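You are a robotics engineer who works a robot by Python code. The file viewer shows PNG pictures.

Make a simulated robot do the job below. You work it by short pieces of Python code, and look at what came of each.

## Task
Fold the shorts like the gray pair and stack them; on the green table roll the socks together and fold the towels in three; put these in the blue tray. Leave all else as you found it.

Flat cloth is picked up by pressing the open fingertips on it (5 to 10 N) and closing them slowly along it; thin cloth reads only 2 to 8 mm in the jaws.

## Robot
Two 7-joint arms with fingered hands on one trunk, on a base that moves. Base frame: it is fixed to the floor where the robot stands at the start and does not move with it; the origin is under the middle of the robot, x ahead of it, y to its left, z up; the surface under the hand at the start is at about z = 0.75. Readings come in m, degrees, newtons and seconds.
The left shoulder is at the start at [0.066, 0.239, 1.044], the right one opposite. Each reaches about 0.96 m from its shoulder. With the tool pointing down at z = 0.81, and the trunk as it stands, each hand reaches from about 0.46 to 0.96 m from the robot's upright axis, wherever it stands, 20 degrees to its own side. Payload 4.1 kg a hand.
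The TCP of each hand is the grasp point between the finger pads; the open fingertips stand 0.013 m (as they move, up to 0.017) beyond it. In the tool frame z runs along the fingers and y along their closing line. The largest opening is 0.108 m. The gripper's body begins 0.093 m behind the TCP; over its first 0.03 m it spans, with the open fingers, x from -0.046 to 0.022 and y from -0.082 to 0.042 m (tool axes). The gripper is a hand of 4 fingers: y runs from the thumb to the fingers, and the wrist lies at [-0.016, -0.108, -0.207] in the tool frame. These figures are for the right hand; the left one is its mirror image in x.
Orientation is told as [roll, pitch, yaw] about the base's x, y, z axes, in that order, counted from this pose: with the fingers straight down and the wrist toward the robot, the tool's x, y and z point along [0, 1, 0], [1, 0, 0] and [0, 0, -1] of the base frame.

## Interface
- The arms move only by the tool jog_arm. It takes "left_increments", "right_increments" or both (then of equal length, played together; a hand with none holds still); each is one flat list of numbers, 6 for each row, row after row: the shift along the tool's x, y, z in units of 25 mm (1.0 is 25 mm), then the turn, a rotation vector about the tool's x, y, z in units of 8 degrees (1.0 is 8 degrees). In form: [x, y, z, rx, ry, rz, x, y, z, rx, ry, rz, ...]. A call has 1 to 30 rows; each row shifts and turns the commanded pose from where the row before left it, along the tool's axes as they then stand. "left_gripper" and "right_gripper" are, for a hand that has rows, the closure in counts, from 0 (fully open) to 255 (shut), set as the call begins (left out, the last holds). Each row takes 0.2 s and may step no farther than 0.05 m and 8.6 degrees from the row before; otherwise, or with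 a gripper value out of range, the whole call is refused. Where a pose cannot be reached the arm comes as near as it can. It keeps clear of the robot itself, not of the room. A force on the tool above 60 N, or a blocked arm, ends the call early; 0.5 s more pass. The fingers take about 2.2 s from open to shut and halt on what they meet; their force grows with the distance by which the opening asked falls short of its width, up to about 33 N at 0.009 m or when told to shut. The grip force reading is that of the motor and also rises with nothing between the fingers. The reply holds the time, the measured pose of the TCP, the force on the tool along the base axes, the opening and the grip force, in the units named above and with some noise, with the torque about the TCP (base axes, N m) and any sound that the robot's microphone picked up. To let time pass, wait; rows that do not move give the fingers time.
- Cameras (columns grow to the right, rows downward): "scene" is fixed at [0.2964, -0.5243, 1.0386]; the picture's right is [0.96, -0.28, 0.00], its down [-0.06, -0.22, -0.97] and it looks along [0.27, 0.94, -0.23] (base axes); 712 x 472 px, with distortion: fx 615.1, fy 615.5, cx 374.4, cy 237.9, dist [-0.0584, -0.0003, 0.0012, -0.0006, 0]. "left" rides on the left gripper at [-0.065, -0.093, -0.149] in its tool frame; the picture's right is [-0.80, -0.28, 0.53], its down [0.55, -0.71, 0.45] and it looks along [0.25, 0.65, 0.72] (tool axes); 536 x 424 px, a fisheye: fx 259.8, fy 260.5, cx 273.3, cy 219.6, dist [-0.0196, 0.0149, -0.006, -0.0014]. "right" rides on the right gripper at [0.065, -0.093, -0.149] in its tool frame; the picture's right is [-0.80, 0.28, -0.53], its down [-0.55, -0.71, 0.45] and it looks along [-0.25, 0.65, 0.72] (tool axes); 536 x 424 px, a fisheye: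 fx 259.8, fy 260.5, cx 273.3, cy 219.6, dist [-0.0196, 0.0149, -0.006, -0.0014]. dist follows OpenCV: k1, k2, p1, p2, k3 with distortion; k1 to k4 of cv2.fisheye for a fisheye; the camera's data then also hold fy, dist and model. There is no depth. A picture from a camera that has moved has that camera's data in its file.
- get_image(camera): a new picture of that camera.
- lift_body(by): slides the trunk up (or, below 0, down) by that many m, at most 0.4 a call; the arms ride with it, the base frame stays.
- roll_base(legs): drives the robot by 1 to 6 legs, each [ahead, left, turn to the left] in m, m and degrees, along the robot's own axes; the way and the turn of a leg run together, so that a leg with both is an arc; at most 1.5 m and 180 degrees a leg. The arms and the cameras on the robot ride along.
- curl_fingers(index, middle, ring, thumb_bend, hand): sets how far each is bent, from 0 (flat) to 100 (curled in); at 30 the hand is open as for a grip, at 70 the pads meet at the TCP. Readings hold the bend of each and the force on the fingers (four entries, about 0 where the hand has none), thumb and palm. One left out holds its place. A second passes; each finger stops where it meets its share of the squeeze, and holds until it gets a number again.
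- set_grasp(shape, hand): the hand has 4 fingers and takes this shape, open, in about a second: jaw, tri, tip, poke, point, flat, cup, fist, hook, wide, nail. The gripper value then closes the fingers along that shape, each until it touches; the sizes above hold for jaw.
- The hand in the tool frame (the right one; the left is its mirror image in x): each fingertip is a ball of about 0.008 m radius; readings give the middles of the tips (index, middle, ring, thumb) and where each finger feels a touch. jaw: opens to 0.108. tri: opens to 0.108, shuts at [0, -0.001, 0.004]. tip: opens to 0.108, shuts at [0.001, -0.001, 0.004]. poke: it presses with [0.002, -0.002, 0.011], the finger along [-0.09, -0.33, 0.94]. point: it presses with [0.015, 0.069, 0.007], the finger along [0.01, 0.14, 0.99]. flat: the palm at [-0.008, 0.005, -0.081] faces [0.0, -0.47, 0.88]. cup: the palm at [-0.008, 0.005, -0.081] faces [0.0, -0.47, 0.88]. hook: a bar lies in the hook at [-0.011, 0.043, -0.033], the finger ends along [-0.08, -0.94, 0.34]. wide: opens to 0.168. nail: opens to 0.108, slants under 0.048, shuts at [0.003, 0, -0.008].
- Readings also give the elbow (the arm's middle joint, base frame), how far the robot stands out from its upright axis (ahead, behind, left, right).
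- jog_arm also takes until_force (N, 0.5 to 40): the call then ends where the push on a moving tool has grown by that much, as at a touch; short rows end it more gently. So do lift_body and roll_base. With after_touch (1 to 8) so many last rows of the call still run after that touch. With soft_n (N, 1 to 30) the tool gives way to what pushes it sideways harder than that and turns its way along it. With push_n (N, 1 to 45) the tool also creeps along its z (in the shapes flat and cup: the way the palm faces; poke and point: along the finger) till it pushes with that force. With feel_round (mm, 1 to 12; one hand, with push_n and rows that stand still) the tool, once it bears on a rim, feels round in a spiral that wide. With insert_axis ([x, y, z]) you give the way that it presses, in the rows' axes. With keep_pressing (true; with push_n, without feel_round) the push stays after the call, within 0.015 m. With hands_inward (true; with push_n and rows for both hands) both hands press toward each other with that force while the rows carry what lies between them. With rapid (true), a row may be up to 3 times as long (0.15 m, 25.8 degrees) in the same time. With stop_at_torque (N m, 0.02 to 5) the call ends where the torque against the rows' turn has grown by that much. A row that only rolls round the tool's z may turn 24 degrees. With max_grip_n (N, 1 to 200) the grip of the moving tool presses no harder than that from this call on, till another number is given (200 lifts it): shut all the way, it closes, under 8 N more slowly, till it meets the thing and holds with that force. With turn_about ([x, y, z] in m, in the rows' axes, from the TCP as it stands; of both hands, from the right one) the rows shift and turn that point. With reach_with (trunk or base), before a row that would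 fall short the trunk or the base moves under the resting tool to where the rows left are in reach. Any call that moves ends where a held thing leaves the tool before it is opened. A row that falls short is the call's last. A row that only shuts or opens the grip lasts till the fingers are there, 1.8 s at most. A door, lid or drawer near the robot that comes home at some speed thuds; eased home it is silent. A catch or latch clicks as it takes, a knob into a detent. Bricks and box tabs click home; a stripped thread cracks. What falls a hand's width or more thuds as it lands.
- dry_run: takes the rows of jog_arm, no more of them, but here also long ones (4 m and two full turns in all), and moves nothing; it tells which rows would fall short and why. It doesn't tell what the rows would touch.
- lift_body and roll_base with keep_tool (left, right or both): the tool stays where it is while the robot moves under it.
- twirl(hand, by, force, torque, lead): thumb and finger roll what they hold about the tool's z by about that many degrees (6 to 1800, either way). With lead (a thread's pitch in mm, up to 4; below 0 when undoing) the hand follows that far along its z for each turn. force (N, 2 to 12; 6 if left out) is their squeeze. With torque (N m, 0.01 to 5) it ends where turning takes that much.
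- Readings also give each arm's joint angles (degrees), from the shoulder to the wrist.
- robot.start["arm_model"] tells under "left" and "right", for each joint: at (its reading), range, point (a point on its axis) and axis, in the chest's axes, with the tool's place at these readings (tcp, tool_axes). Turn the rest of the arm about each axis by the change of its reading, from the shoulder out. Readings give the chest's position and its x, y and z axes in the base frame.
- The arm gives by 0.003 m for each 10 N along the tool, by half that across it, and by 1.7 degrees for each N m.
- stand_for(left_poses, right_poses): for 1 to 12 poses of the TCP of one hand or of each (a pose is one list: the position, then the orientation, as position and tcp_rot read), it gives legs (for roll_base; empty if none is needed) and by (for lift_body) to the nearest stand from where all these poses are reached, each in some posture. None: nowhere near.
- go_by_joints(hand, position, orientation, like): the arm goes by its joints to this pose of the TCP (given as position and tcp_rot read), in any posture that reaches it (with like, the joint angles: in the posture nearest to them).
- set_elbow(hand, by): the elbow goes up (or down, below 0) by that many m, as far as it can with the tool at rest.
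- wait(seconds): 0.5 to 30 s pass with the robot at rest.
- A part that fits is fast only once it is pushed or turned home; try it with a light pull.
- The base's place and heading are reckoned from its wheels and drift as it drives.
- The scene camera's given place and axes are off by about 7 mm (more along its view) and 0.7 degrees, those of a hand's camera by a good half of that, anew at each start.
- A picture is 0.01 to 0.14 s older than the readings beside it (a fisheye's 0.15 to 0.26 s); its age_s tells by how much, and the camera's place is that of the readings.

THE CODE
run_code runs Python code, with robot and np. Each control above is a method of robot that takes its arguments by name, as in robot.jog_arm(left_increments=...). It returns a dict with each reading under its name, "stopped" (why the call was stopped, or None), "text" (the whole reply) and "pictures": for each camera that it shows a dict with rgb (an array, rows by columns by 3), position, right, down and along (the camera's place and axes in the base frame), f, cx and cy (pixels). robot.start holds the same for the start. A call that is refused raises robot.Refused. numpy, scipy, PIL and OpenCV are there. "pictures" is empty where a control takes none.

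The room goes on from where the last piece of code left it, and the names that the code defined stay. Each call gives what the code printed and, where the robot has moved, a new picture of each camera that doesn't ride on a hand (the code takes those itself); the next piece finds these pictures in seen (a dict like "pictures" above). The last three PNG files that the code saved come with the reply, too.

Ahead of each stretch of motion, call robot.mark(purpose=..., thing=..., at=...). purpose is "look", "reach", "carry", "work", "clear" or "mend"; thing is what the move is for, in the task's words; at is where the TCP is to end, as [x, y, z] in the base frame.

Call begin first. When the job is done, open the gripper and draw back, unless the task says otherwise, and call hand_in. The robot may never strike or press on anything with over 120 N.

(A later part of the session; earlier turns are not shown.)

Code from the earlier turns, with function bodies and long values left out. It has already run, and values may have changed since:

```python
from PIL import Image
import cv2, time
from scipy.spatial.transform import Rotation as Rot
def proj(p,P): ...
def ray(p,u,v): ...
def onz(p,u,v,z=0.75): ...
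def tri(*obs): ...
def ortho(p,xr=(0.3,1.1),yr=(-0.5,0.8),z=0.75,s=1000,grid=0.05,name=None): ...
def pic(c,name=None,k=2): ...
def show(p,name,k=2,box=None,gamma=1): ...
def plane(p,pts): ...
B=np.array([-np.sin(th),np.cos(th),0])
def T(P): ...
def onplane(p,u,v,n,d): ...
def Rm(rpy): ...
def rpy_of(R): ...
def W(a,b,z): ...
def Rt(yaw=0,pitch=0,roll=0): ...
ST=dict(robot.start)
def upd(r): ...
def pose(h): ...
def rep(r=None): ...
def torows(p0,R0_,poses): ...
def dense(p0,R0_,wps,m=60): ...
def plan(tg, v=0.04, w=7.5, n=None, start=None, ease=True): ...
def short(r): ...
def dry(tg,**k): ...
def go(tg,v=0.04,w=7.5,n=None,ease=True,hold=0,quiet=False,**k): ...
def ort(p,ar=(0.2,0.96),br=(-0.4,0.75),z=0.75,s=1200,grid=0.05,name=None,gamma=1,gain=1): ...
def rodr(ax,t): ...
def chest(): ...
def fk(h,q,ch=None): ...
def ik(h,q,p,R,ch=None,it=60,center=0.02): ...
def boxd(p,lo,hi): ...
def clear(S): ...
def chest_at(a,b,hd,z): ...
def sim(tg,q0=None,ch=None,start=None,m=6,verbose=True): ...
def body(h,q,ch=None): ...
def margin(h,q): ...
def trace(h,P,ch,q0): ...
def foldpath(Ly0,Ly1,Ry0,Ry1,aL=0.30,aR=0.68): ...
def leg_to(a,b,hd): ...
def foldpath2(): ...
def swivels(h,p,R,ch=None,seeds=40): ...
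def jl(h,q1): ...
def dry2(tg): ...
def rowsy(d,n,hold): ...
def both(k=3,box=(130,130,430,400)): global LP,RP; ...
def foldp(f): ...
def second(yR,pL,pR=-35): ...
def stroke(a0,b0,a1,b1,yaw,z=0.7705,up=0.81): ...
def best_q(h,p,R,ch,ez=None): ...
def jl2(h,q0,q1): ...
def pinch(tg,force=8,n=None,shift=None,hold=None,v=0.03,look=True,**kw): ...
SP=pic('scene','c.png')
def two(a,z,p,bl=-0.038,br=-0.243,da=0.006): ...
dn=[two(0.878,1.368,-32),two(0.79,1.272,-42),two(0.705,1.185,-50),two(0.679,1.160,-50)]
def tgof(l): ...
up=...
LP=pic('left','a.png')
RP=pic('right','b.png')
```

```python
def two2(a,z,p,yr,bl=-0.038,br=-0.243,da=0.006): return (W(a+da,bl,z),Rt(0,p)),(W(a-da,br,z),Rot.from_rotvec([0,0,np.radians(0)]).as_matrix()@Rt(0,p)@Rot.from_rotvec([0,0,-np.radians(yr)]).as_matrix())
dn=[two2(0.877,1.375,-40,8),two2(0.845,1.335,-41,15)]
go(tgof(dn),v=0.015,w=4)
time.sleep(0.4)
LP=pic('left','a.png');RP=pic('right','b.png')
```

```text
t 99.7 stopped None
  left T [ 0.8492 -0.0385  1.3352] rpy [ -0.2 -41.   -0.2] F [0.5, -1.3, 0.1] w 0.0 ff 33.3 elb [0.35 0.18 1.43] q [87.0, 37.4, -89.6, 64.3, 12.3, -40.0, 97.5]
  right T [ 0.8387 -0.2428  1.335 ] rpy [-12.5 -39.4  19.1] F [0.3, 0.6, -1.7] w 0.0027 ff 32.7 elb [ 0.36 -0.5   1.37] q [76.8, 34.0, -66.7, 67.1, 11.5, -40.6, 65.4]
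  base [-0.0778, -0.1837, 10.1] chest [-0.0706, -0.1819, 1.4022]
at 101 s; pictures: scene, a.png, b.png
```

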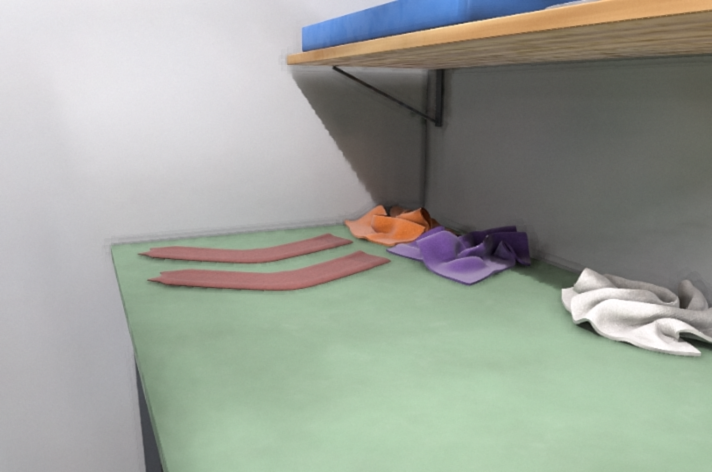

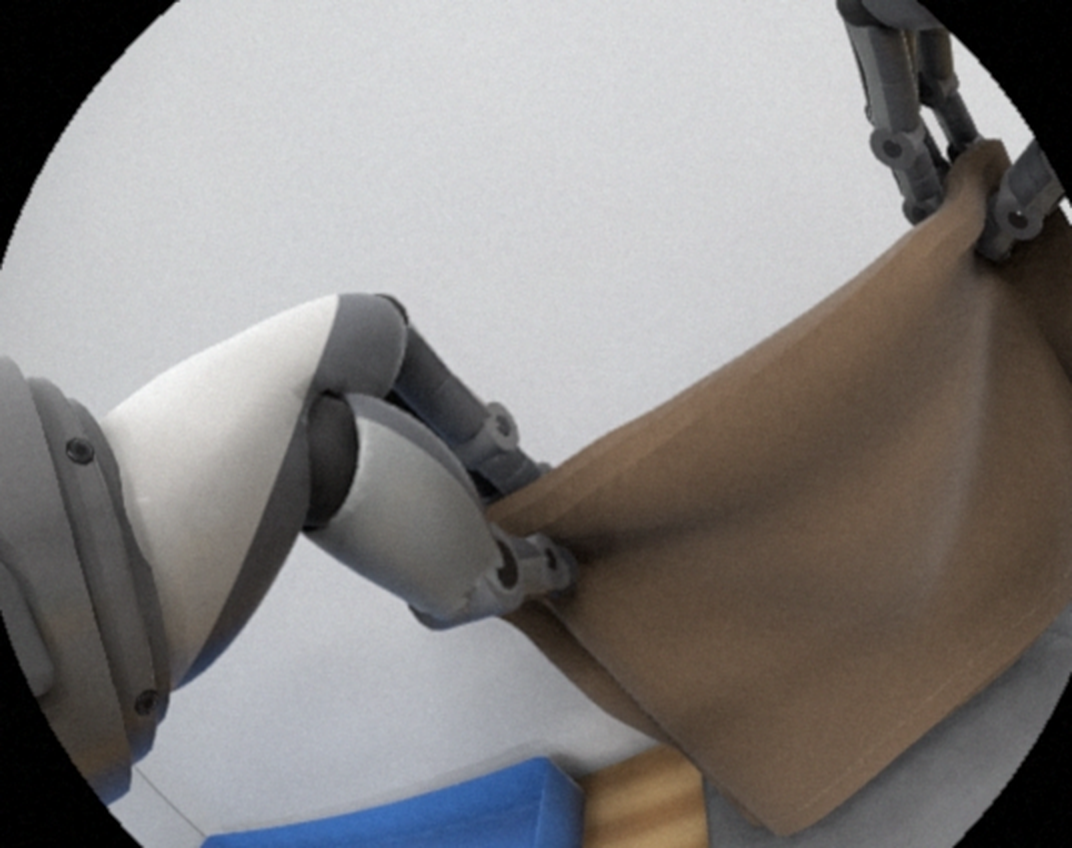

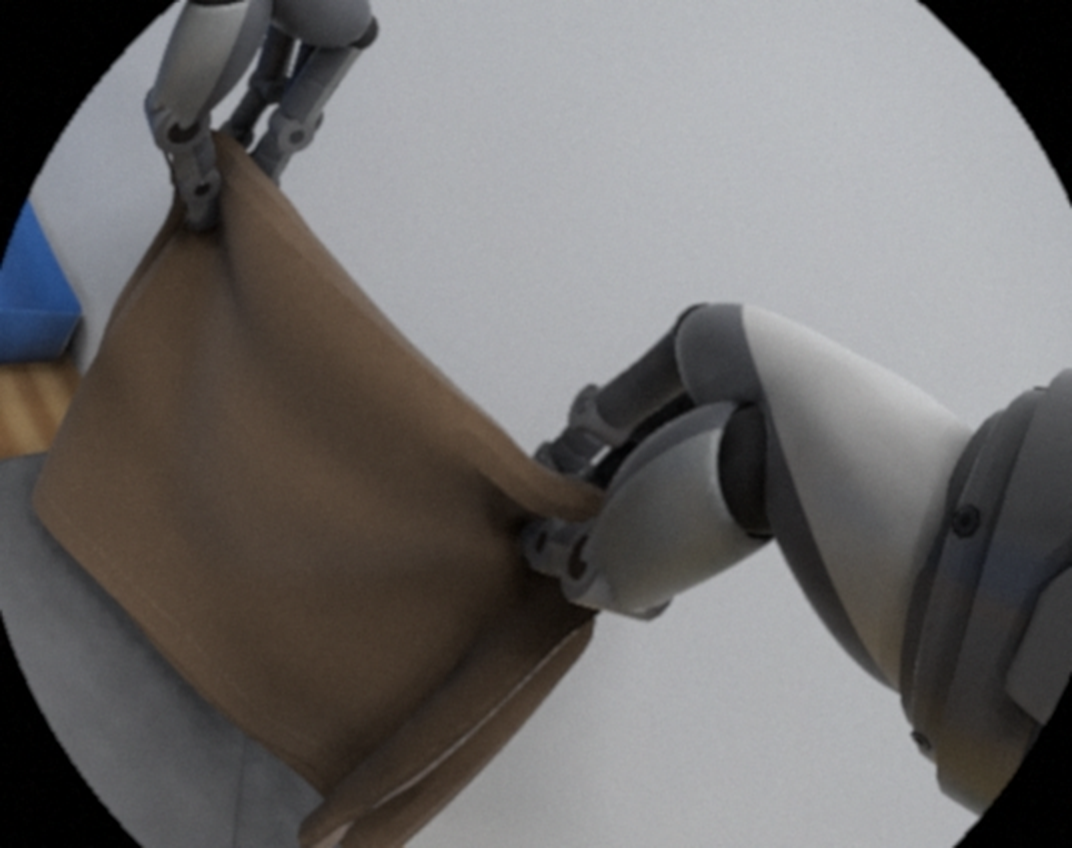

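```python
X,e=tri((LP,785/2,836/2),(RP,35/2,508/2));print(T(X),e)
for uv in [(150,630),(250,730),(325,790),(302,835)]:
    print([np.round(T(onz(RP,uv[0]/2,uv[1]/2,z)),3) for z in (1.135,1.15)])
show(RP,'a.png',5,box=(100,230,330,424),gamma=0.6)
```

```text
[ 0.83109045 -0.04468229  1.13284427] [array([-0.1, -1.9]), array([-1.5,  0.5])]
[array([ 0.852, -0.141,  1.135]), array([ 0.84 , -0.145,  1.15 ])]
[array([ 0.855, -0.218,  1.135]), array([ 0.843, -0.217,  1.15 ])]
[array([ 0.857, -0.271,  1.135]), array([ 0.845, -0.267,  1.15 ])]
[array([ 0.82 , -0.271,  1.135]), array([ 0.81 , -0.267,  1.15 ])]
at 101 s; pictures: a.png
```

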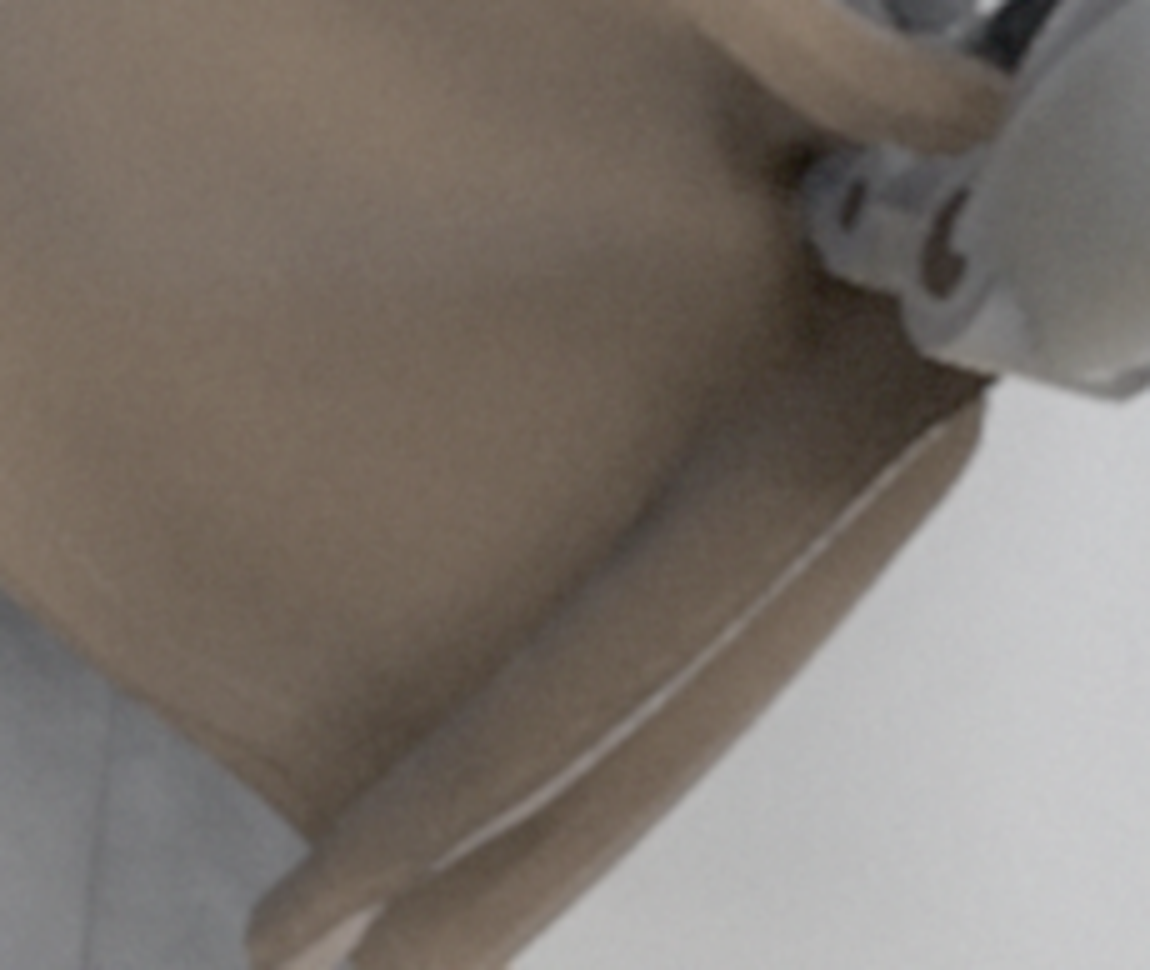

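```python
def two3(a,z,p,yr,db): return two2(a,z,p,yr,-0.038+db,-0.243+db)
dn=[two3(0.843,1.343,-41,17,-0.022),two3(0.828,1.322,-42,17,-0.005),two3(0.805,1.302,-43,15,0.014),two3(0.77,1.265,-45,10,0.012)]
go(tgof(dn),v=0.012,w=4)
time.sleep(0.4)
LP=pic('left','a.png');RP=pic('right');show(RP,'b.png',gamma=0.7)
```

```text
t 104.8 stopped None
  left T [ 0.7762 -0.0263  1.2654] rpy [ -0.1 -44.6   0.5] F [0.7, -0.6, 0.0] w 0.0 ff 33.4 elb [0.32 0.24 1.39] q [77.8, 44.5, -88.8, 82.7, -5.1, -52.5, 108.8]
  right T [ 0.7639 -0.2305  1.2651] rpy [ -9.9 -44.4  14.5] F [-1.2, -0.7, -1.6] w 0.0027 ff 33.2 elb [ 0.33 -0.53  1.29] q [62.9, 34.6, -62.3, 83.4, -9.6, -52.0, 77.2]
  base [-0.0778, -0.1837, 10.1] chest [-0.0715, -0.1819, 1.4022]
at 105 s; pictures: scene, a.png, b.png
```

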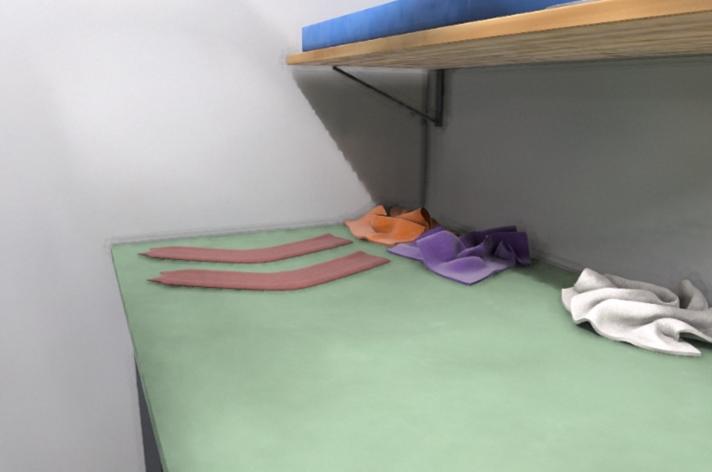

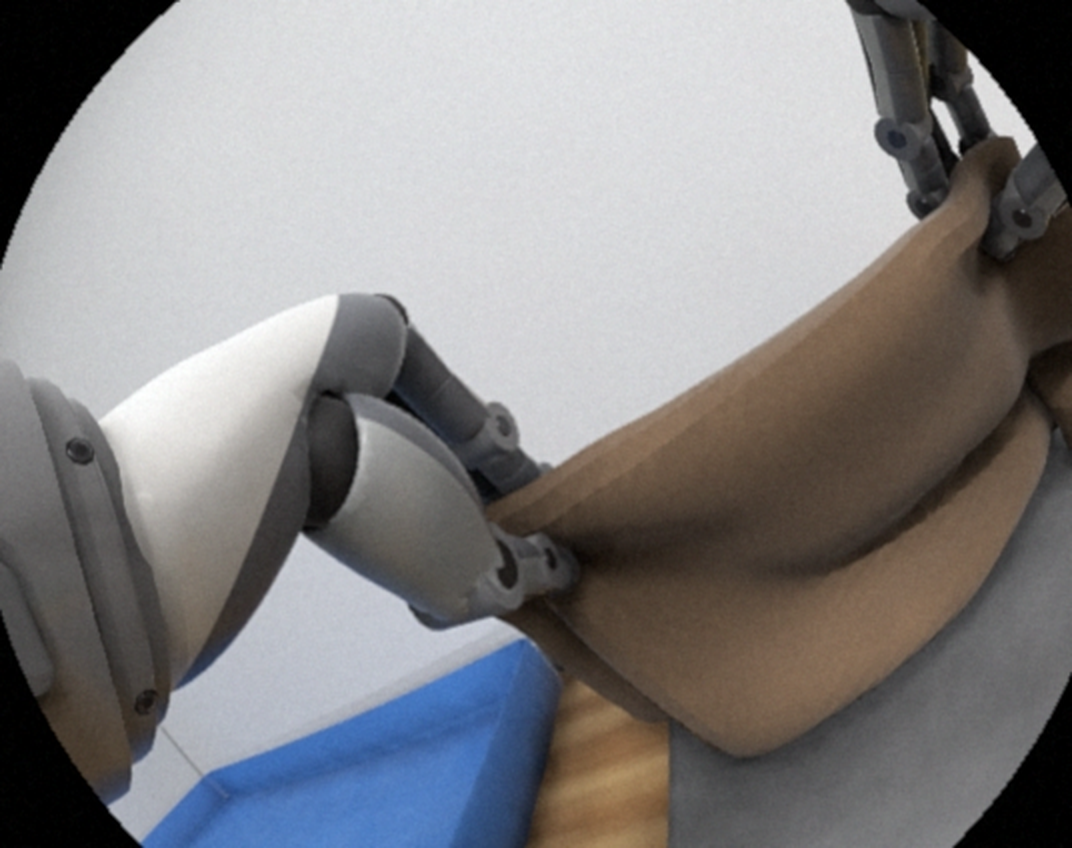

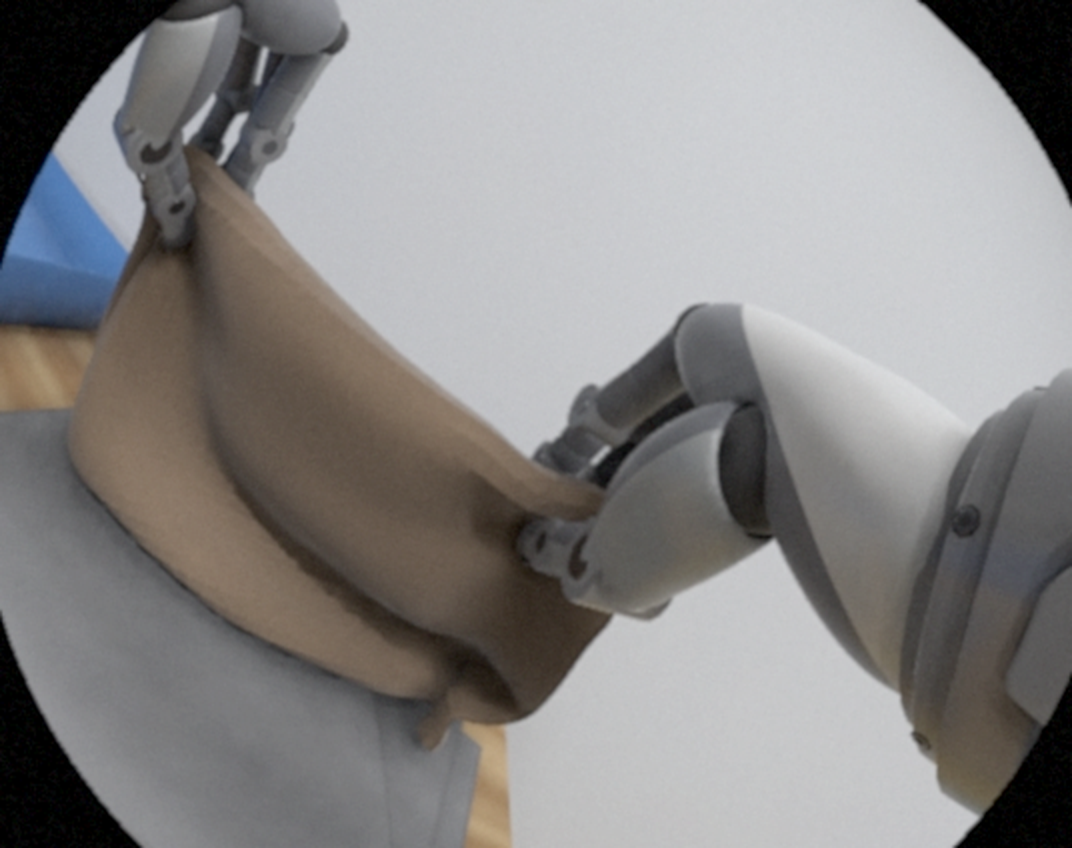

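```python
dn=[two3(0.735,1.258,-46,6,0.008),two3(0.705,1.24,-47,3,0.005)]
go(tgof(dn),v=0.012,w=4)
time.sleep(0.4)
LP=pic('left','a.png');RP=pic('right');show(RP,'b.png',gamma=0.7)
```

```text
t 106.9 stopped None
  left T [ 0.7118 -0.0327  1.2391] rpy [ -0.4 -47.3   0.2] F [0.1, -2.2, -0.9] w 0.0 ff 33.4 elb [0.31 0.26 1.37] q [73.1, 47.9, -89.3, 95.5, -13.1, -62.6, 112.2]
  right T [ 0.6994 -0.238   1.2396] rpy [ -3.3 -46.9   4.4] F [-0.5, -0.7, -1.9] w 0.0027 ff 32.9 elb [ 0.3  -0.55  1.25] q [55.1, 35.2, -61.1, 95.5, -18.2, -64.8, 83.3]
  base [-0.0778, -0.1837, 10.1] chest [-0.0719, -0.1821, 1.4012]
at 107 s; pictures: scene, a.png, b.png
```

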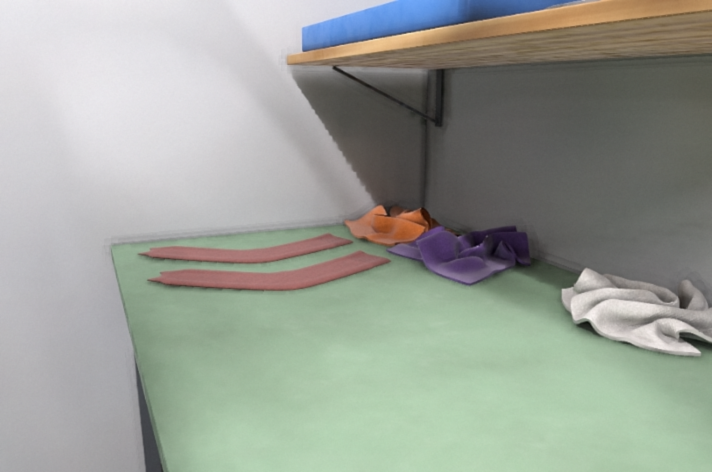

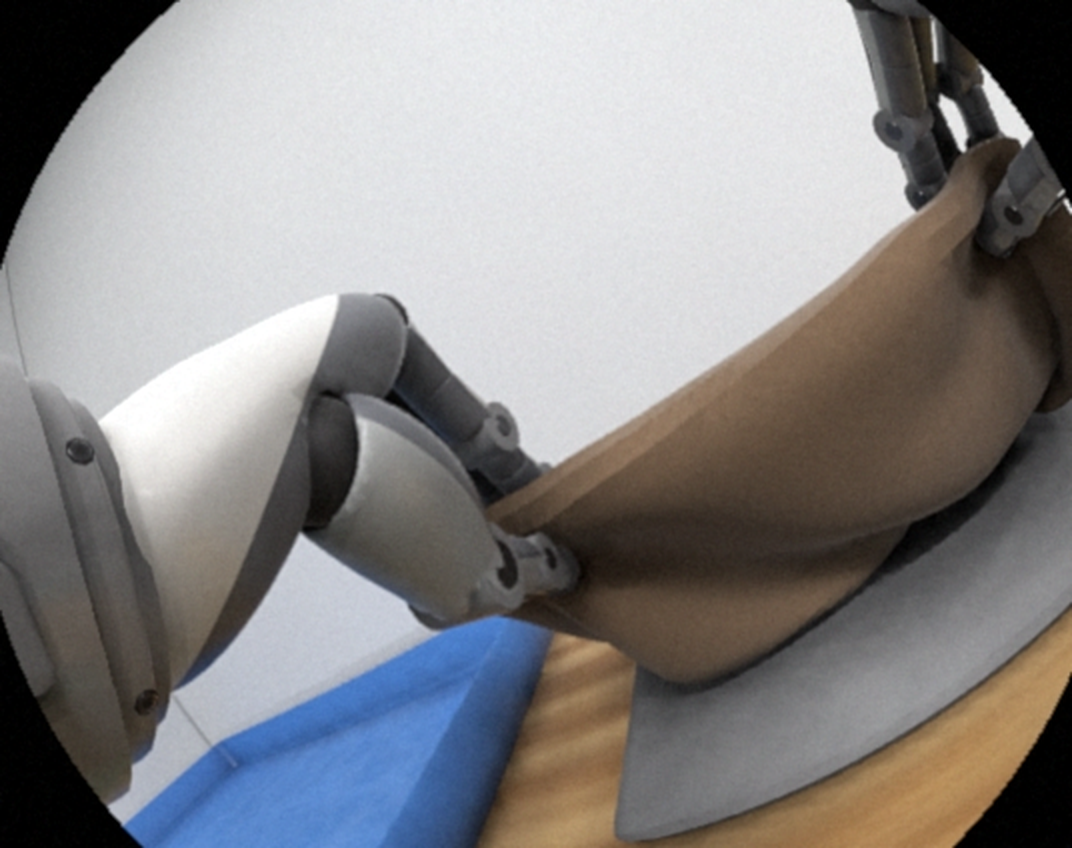

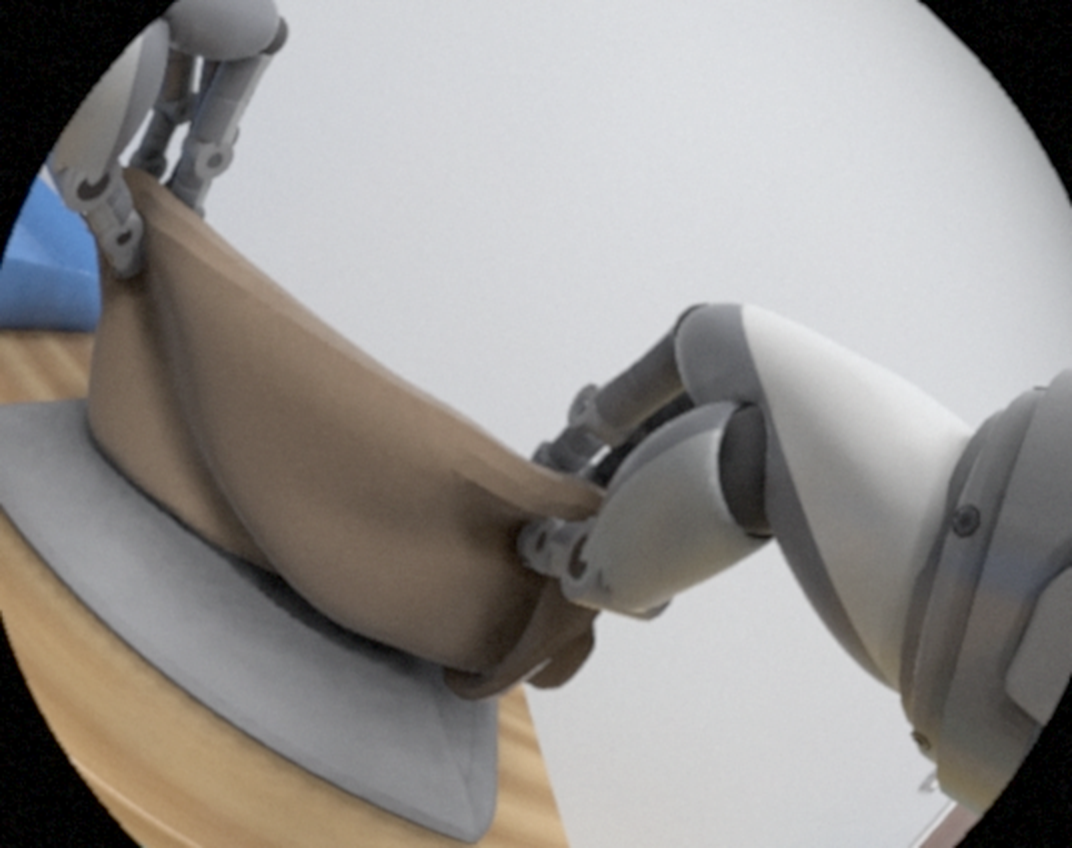

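```python
dn=[two3(0.678,1.205,-49,0,0.003),two3(0.668,1.175,-50,0,0.002),two3(0.668,1.160,-50,0,0.002)]
go(tgof(dn),v=0.012,w=4)
time.sleep(0.4)
LP=pic('left','a.png');RP=pic('right');show(RP,'b.png',gamma=0.7)
```

```text
t 109.3 stopped None
  left T [ 0.6719 -0.0362  1.1635] rpy [  0.5 -50.2  -0.4] F [-1.3, -1.7, 7.1] w 0.0 ff 32.8 elb [0.29 0.26 1.31] q [64.7, 45.2, -91.2, 95.1, -25.7, -67.8, 117.5]
  right T [ 0.6599 -0.2413  1.1611] rpy [ -0.3 -50.    0.1] F [-0.8, -0.8, 0.4] w 0.0027 ff 32.6 elb [ 0.26 -0.55  1.19] q [45.6, 32.9, -63.4, 94.2, -33.6, -65.2, 92.9]
  base [-0.0778, -0.1837, 10.1] chest [-0.0749, -0.1826, 1.4021]
at 109 s; pictures: scene, a.png, b.png
```

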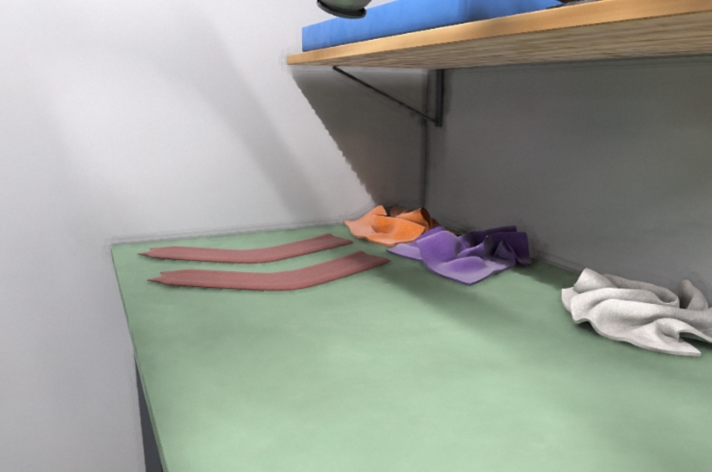

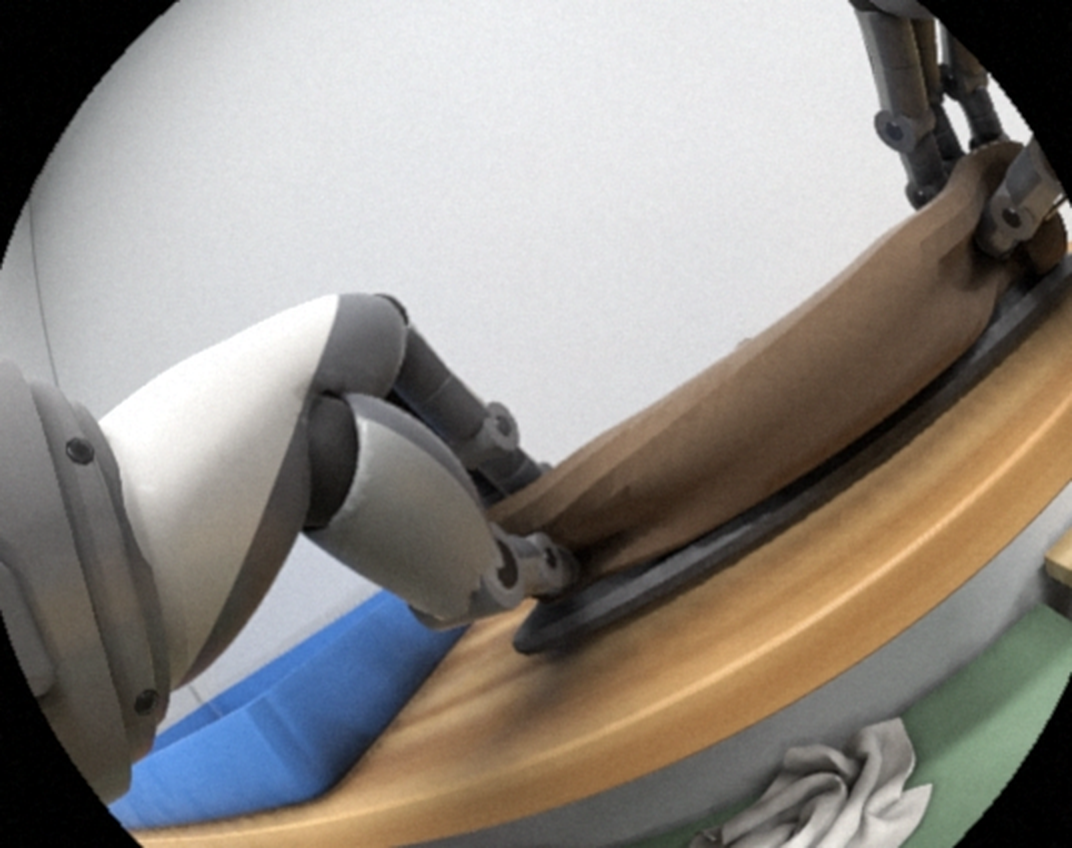

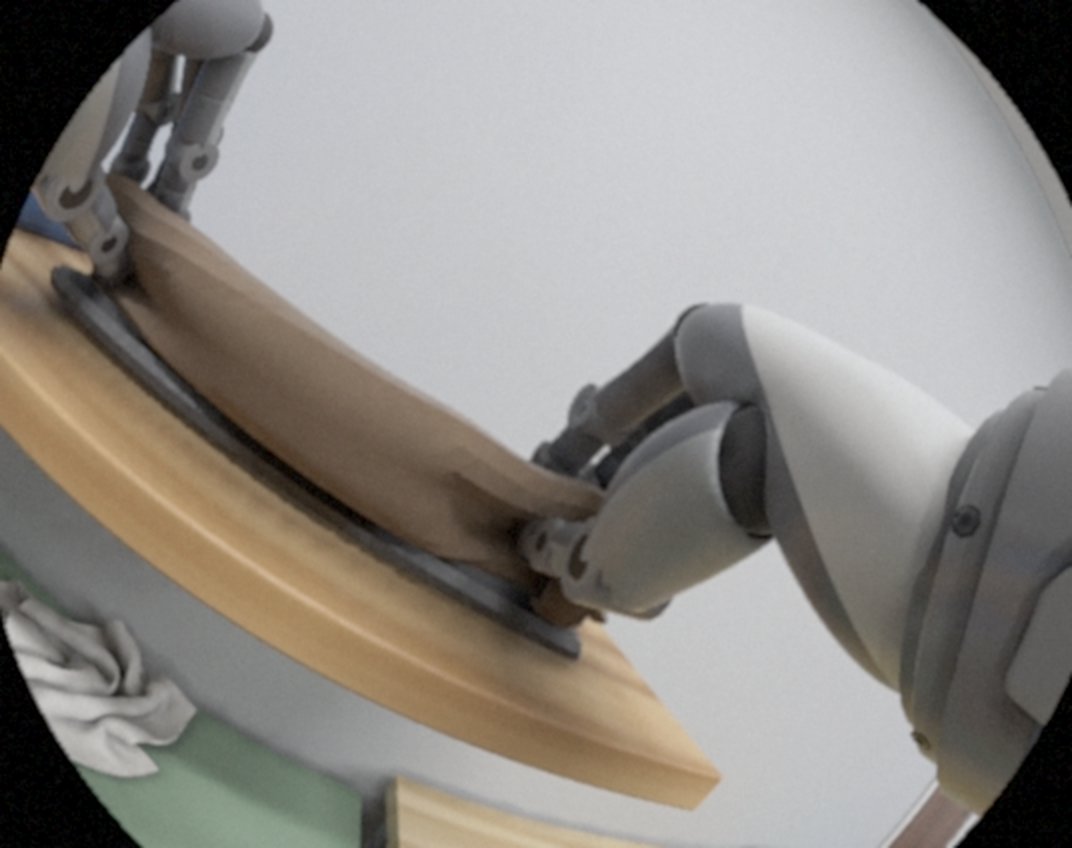

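```python
robot.mark(purpose="clear",thing="shorts",at=list(W(0.52,-0.04,1.25)))
go({'left':[(W(0.672,-0.036,1.183),Rt(0,-50))],'right':[(W(0.660,-0.241,1.176),Rt(0,-50))]},n=4,ease=False,left_gripper=160,right_gripper=160,quiet=True)
go({'left':[(W(0.60,-0.036,1.183),Rt(0,-48)),(W(0.55,0.0,1.22),Rt(0,-30)),(W(0.53,0.05,1.27),Rt(0,-5))],'right':[(W(0.59,-0.241,1.178),Rt(0,-48)),(W(0.55,-0.25,1.22),Rt(0,-30)),(W(0.53,-0.27,1.27),Rt(0,-5))]},v=0.022,w=6)
time.sleep(0.4)
LP=pic('left','a.png');RP=pic('right');show(RP,'b.png',gamma=0.8)
ort(RP,ar=(0.55,1.0),br=(-0.42,0.2),z=1.14,s=1800,name='c.png')
```

```text
t 114.2 stopped None
  left T [0.5304 0.0496 1.269 ] rpy [-0.1 -4.9 -0.1] F [-1.2, 0.0, 0.2] w 0.0406 ff 0.1 elb [0.22 0.36 1.49] q [85.5, 72.0, -83.4, 128.4, 51.4, -68.5, 85.2]
  right T [ 0.5302 -0.2704  1.2705] rpy [ 0.  -5.   0.3] F [0.4, -0.6, -1.7] w 0.041 ff 0.1 elb [ 0.31 -0.57  1.29] q [59.3, 39.9, -43.6, 124.4, 37.8, -106.7, 71.3]
  base [-0.0778, -0.1837, 10.1] chest [-0.0733, -0.1817, 1.4028]
at 114 s; pictures: scene, a.png, b.png, c.png
```

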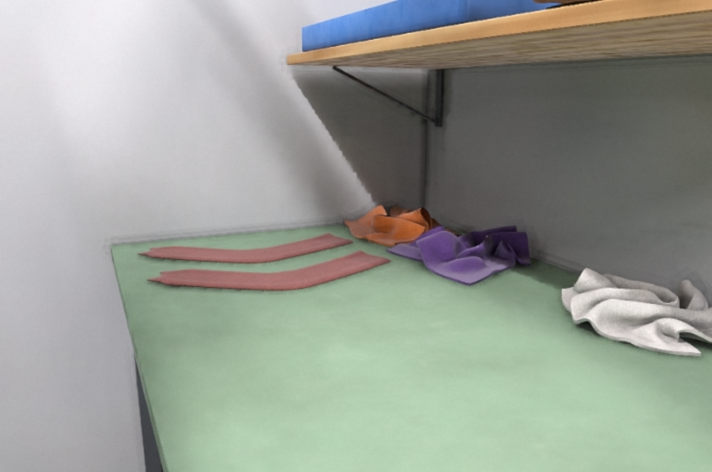

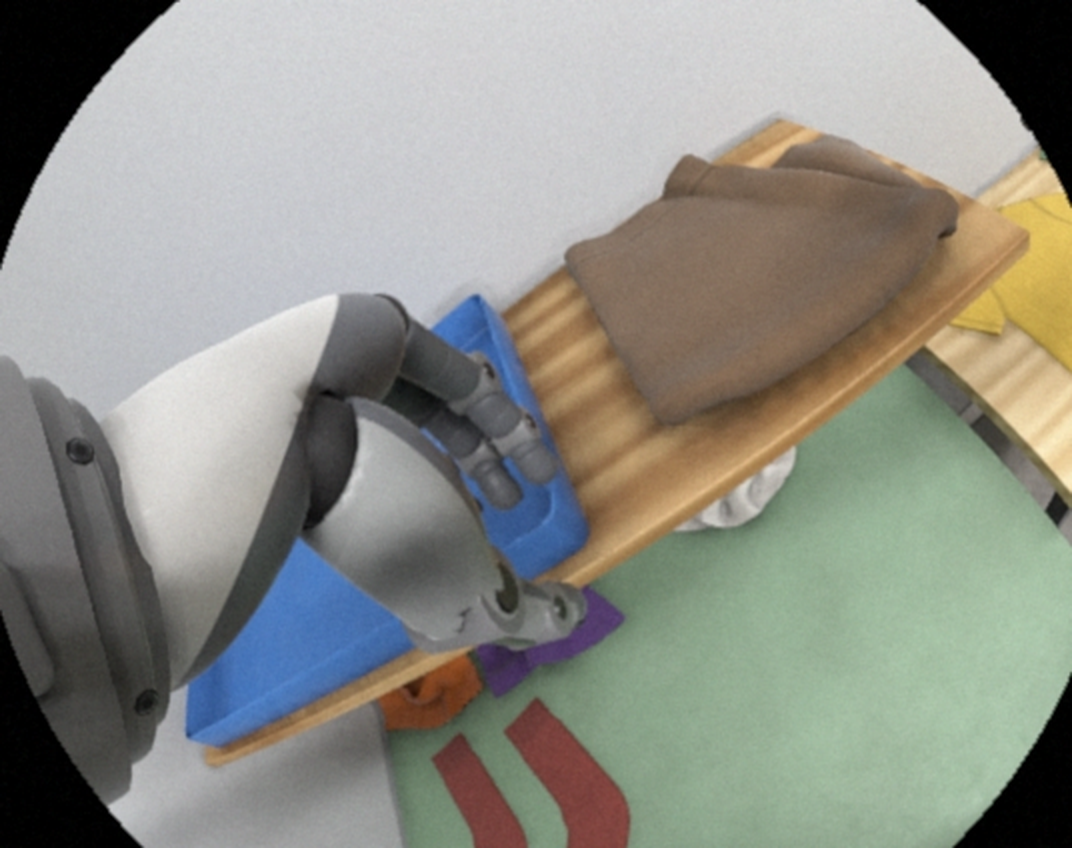

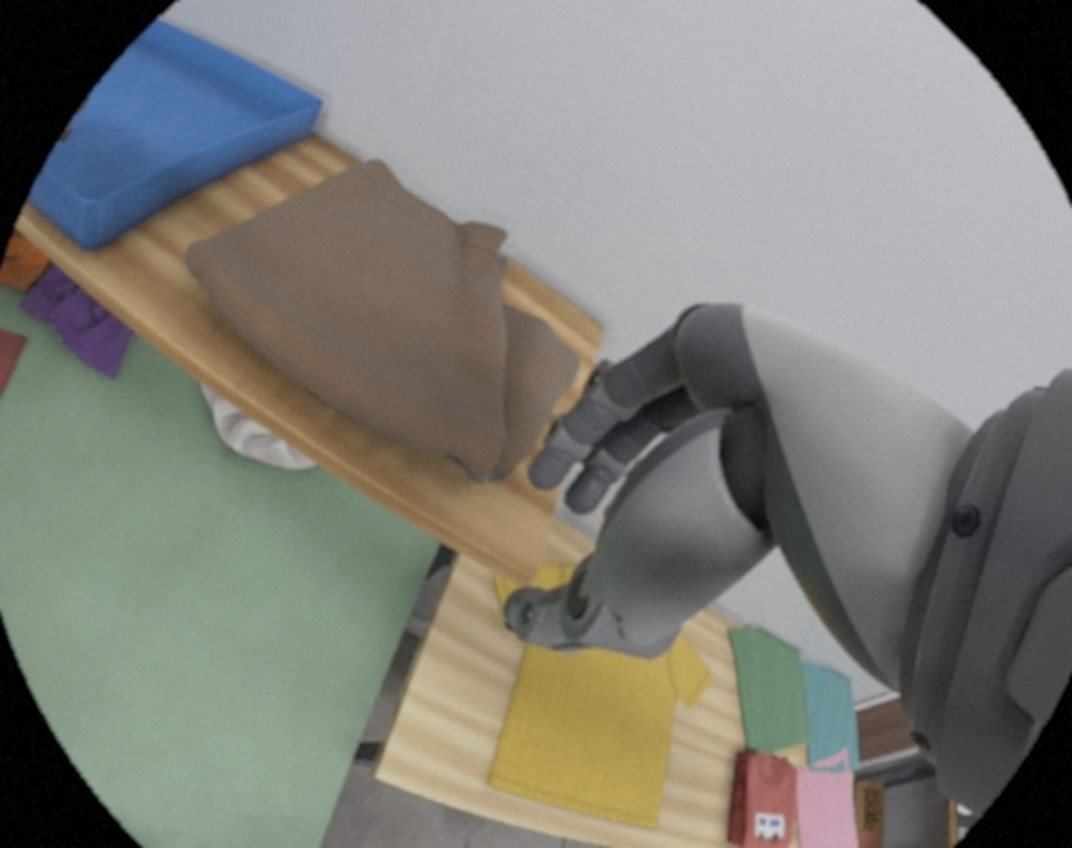

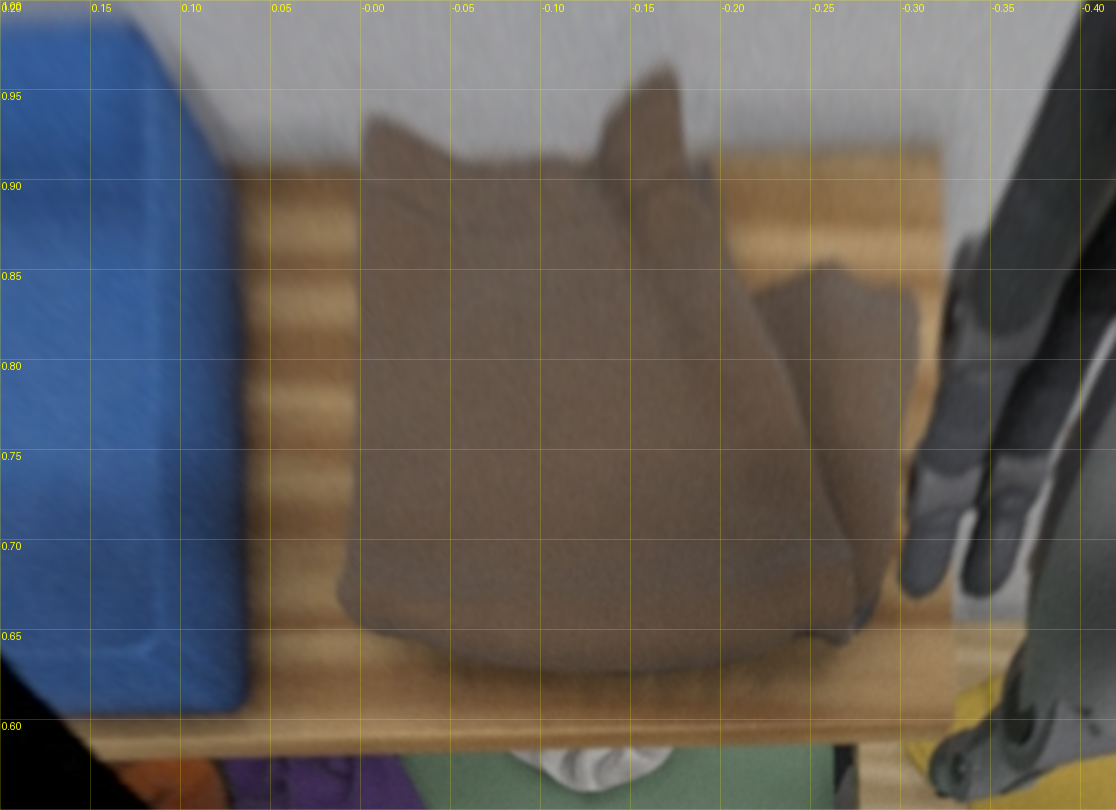

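```python
def avgpic(c,n=6):
    ps=[pic(c) for i in range(n)];p=dict(ps[-1]);p['rgb']=np.mean([x['rgb'].astype(float) for x in ps],0).round().astype(np.uint8);return p
LP=avgpic('left');RP=avgpic('right');SP=avgpic('scene',3)
def zoom(p,name,box,k,gamma=0.8):
    a=p['rgb'][box[1]:box[3],box[0]:box[2]].astype(float);lo,hi=np.percentile(a,0.5),np.percentile(a,97);a=np.clip((a-lo)/(hi-lo),0,1)**gamma
    Image.fromarray((a*255).astype(np.uint8)).resize((a.shape[1]*k,a.shape[0]*k),Image.BICUBIC).save(name)
zoom(LP,'a.png',(270,50,520,230),5);zoom(RP,'b.png',(80,65,320,260),5)
for nm,l,r_ in [('waistR',(690/2,156/2),(472/2,222/2)),('waistL',(568/2,255/2),(375/2,160/2)),('NL',(660/2,415/2),(188/2,258/2)),('hump',(828/2,138/2),(545/2,322/2))]:
    X,e=tri((LP,*l),(RP,*r_));print(nm,T(X),e)
```

```text
waistR [ 0.82822899 -0.15222816  1.20291633] [array([2.3, 2.8]), array([ 2. , -3.1])]
waistL [ 0.91575639 -0.01081993  1.14902382] [array([0.6, 0.8]), array([ 0.6, -0.8])]
NL [ 6.57040298e-01 -7.67050320e-04  1.14663420e+00] [array([1.8, 2.5]), array([ 1.6, -2.5])]
hump [ 0.76234064 -0.25017186  1.19470728] [array([-0.8, -1.2]), array([-0.9,  1.1])]
at 114 s; pictures: a.png, b.png
```

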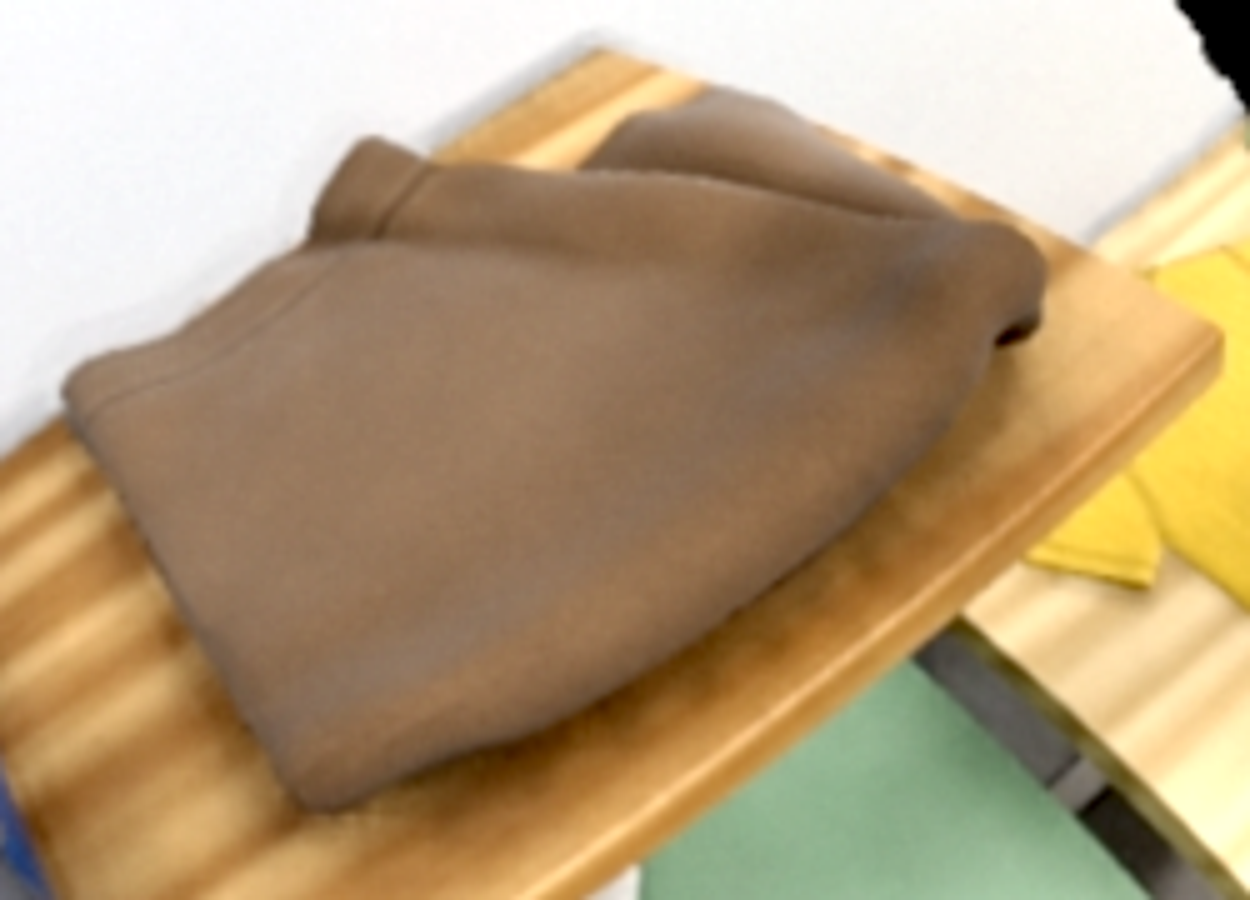

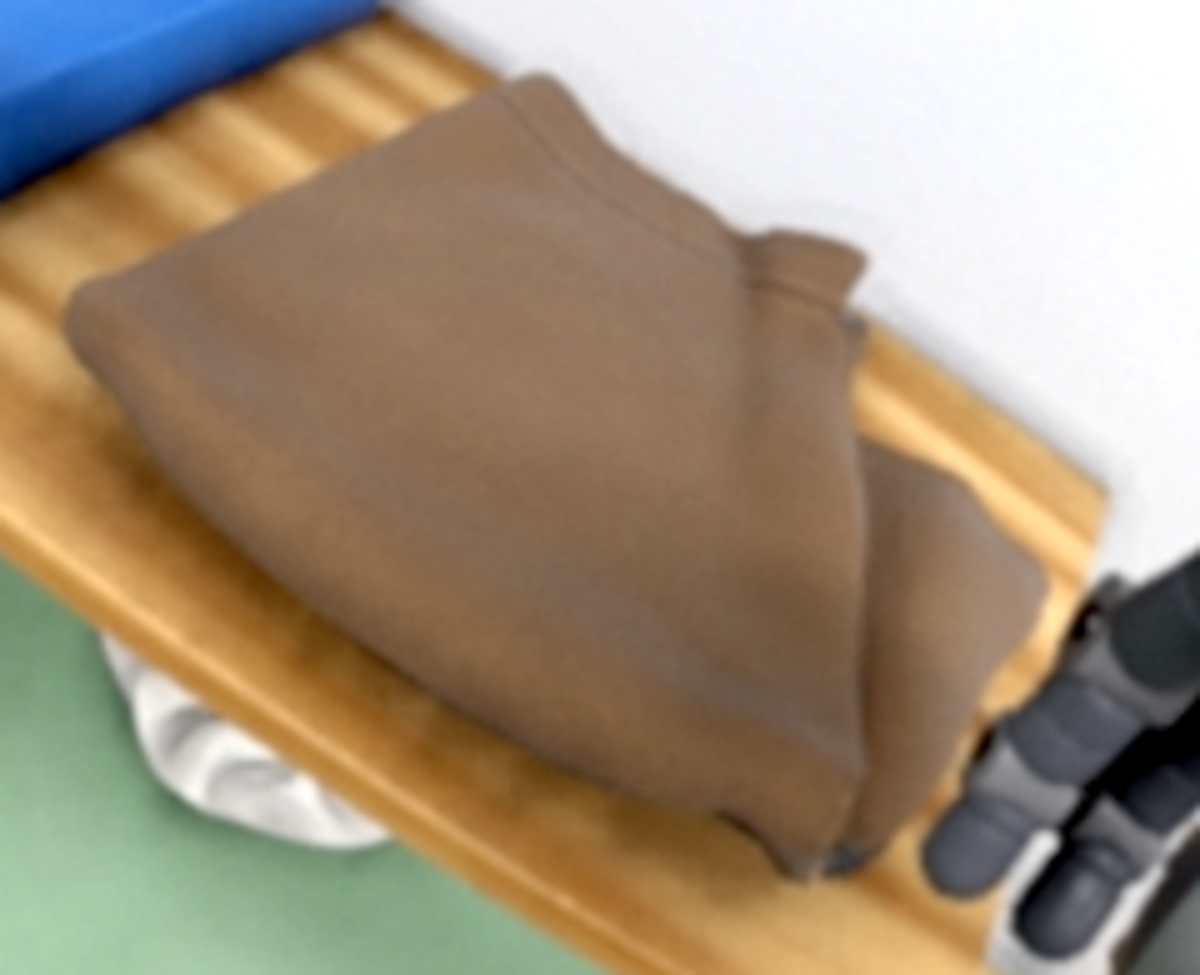

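```python
robot.mark(purpose="reach",thing="socks",at=list(W(0.63,0.58,0.77)))
rep(robot.roll_base(legs=[leg_to(-0.15,0.02,1.3)]));print(T(list(ST['robot x, y, heading'][:2])+[0]))
for h in ['left','right']:print(clear(body(h,ST[h+'_joint angles'])))
if max(T(pose(h)[0])[0] for h in ['left','right'])<0.505:
    rep(robot.lift_body(by=-0.32))
time.sleep(0.3)
LP=pic('left');RP=pic('right')
ort(LP,ar=(0.2,0.96),br=(-0.1,0.78),z=0.752,s=1400,name='a.png');ort(RP,ar=(0.2,0.96),br=(-0.4,0.78),z=0.752,s=1200,name='b.png',gamma=0.75)
```

```text
t 116.5 stopped None
  left T [0.4819 0.2474 1.2689] rpy [-0.1 -5.   0.6] F [-0.3, 0.0, -0.6] w 0.0406 ff 0.1 elb [0.17 0.55 1.49] q [85.4, 72.1, -83.4, 128.5, 51.4, -68.5, 85.2]
  right T [ 0.4862 -0.0728  1.2699] rpy [-0.1 -5.1  1. ] F [1.2, 1.3, -1.1] w 0.041 ff 0.1 elb [ 0.27 -0.37  1.29] q [59.3, 39.9, -43.6, 124.3, 37.7, -106.6, 71.3]
  base [-0.1574, -0.0058, 10.9] chest [-0.1486, -0.0012, 1.4028]
[-0.15630256  0.01943991  0.        ]
(np.float64(0.105), 'elbow-lwall')
(np.float64(0.164), 'fing-shelf')
t 121.1 stopped None
  left T [0.4808 0.246  0.9497] rpy [-0.1 -5.   0.5] F [-1.1, -0.1, 0.4] w 0.0406 ff 0.1 elb [0.17 0.55 1.18] q [85.5, 72.0, -83.5, 128.4, 51.4, -68.5, 85.2]
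  right T [ 0.4854 -0.0739  0.9507] rpy [ 0.  -5.1  0.9] F [1.0, -1.0, 0.9] w 0.041 ff 0.0 elb [ 0.27 -0.37  0.97] q [59.2, 39.8, -43.5, 124.2, 37.6, -106.6, 71.2]
  base [-0.1574, -0.0059, 10.9] chest [-0.1498, -0.0024, 1.0835]
at 121 s; pictures: scene, a.png, b.png
```

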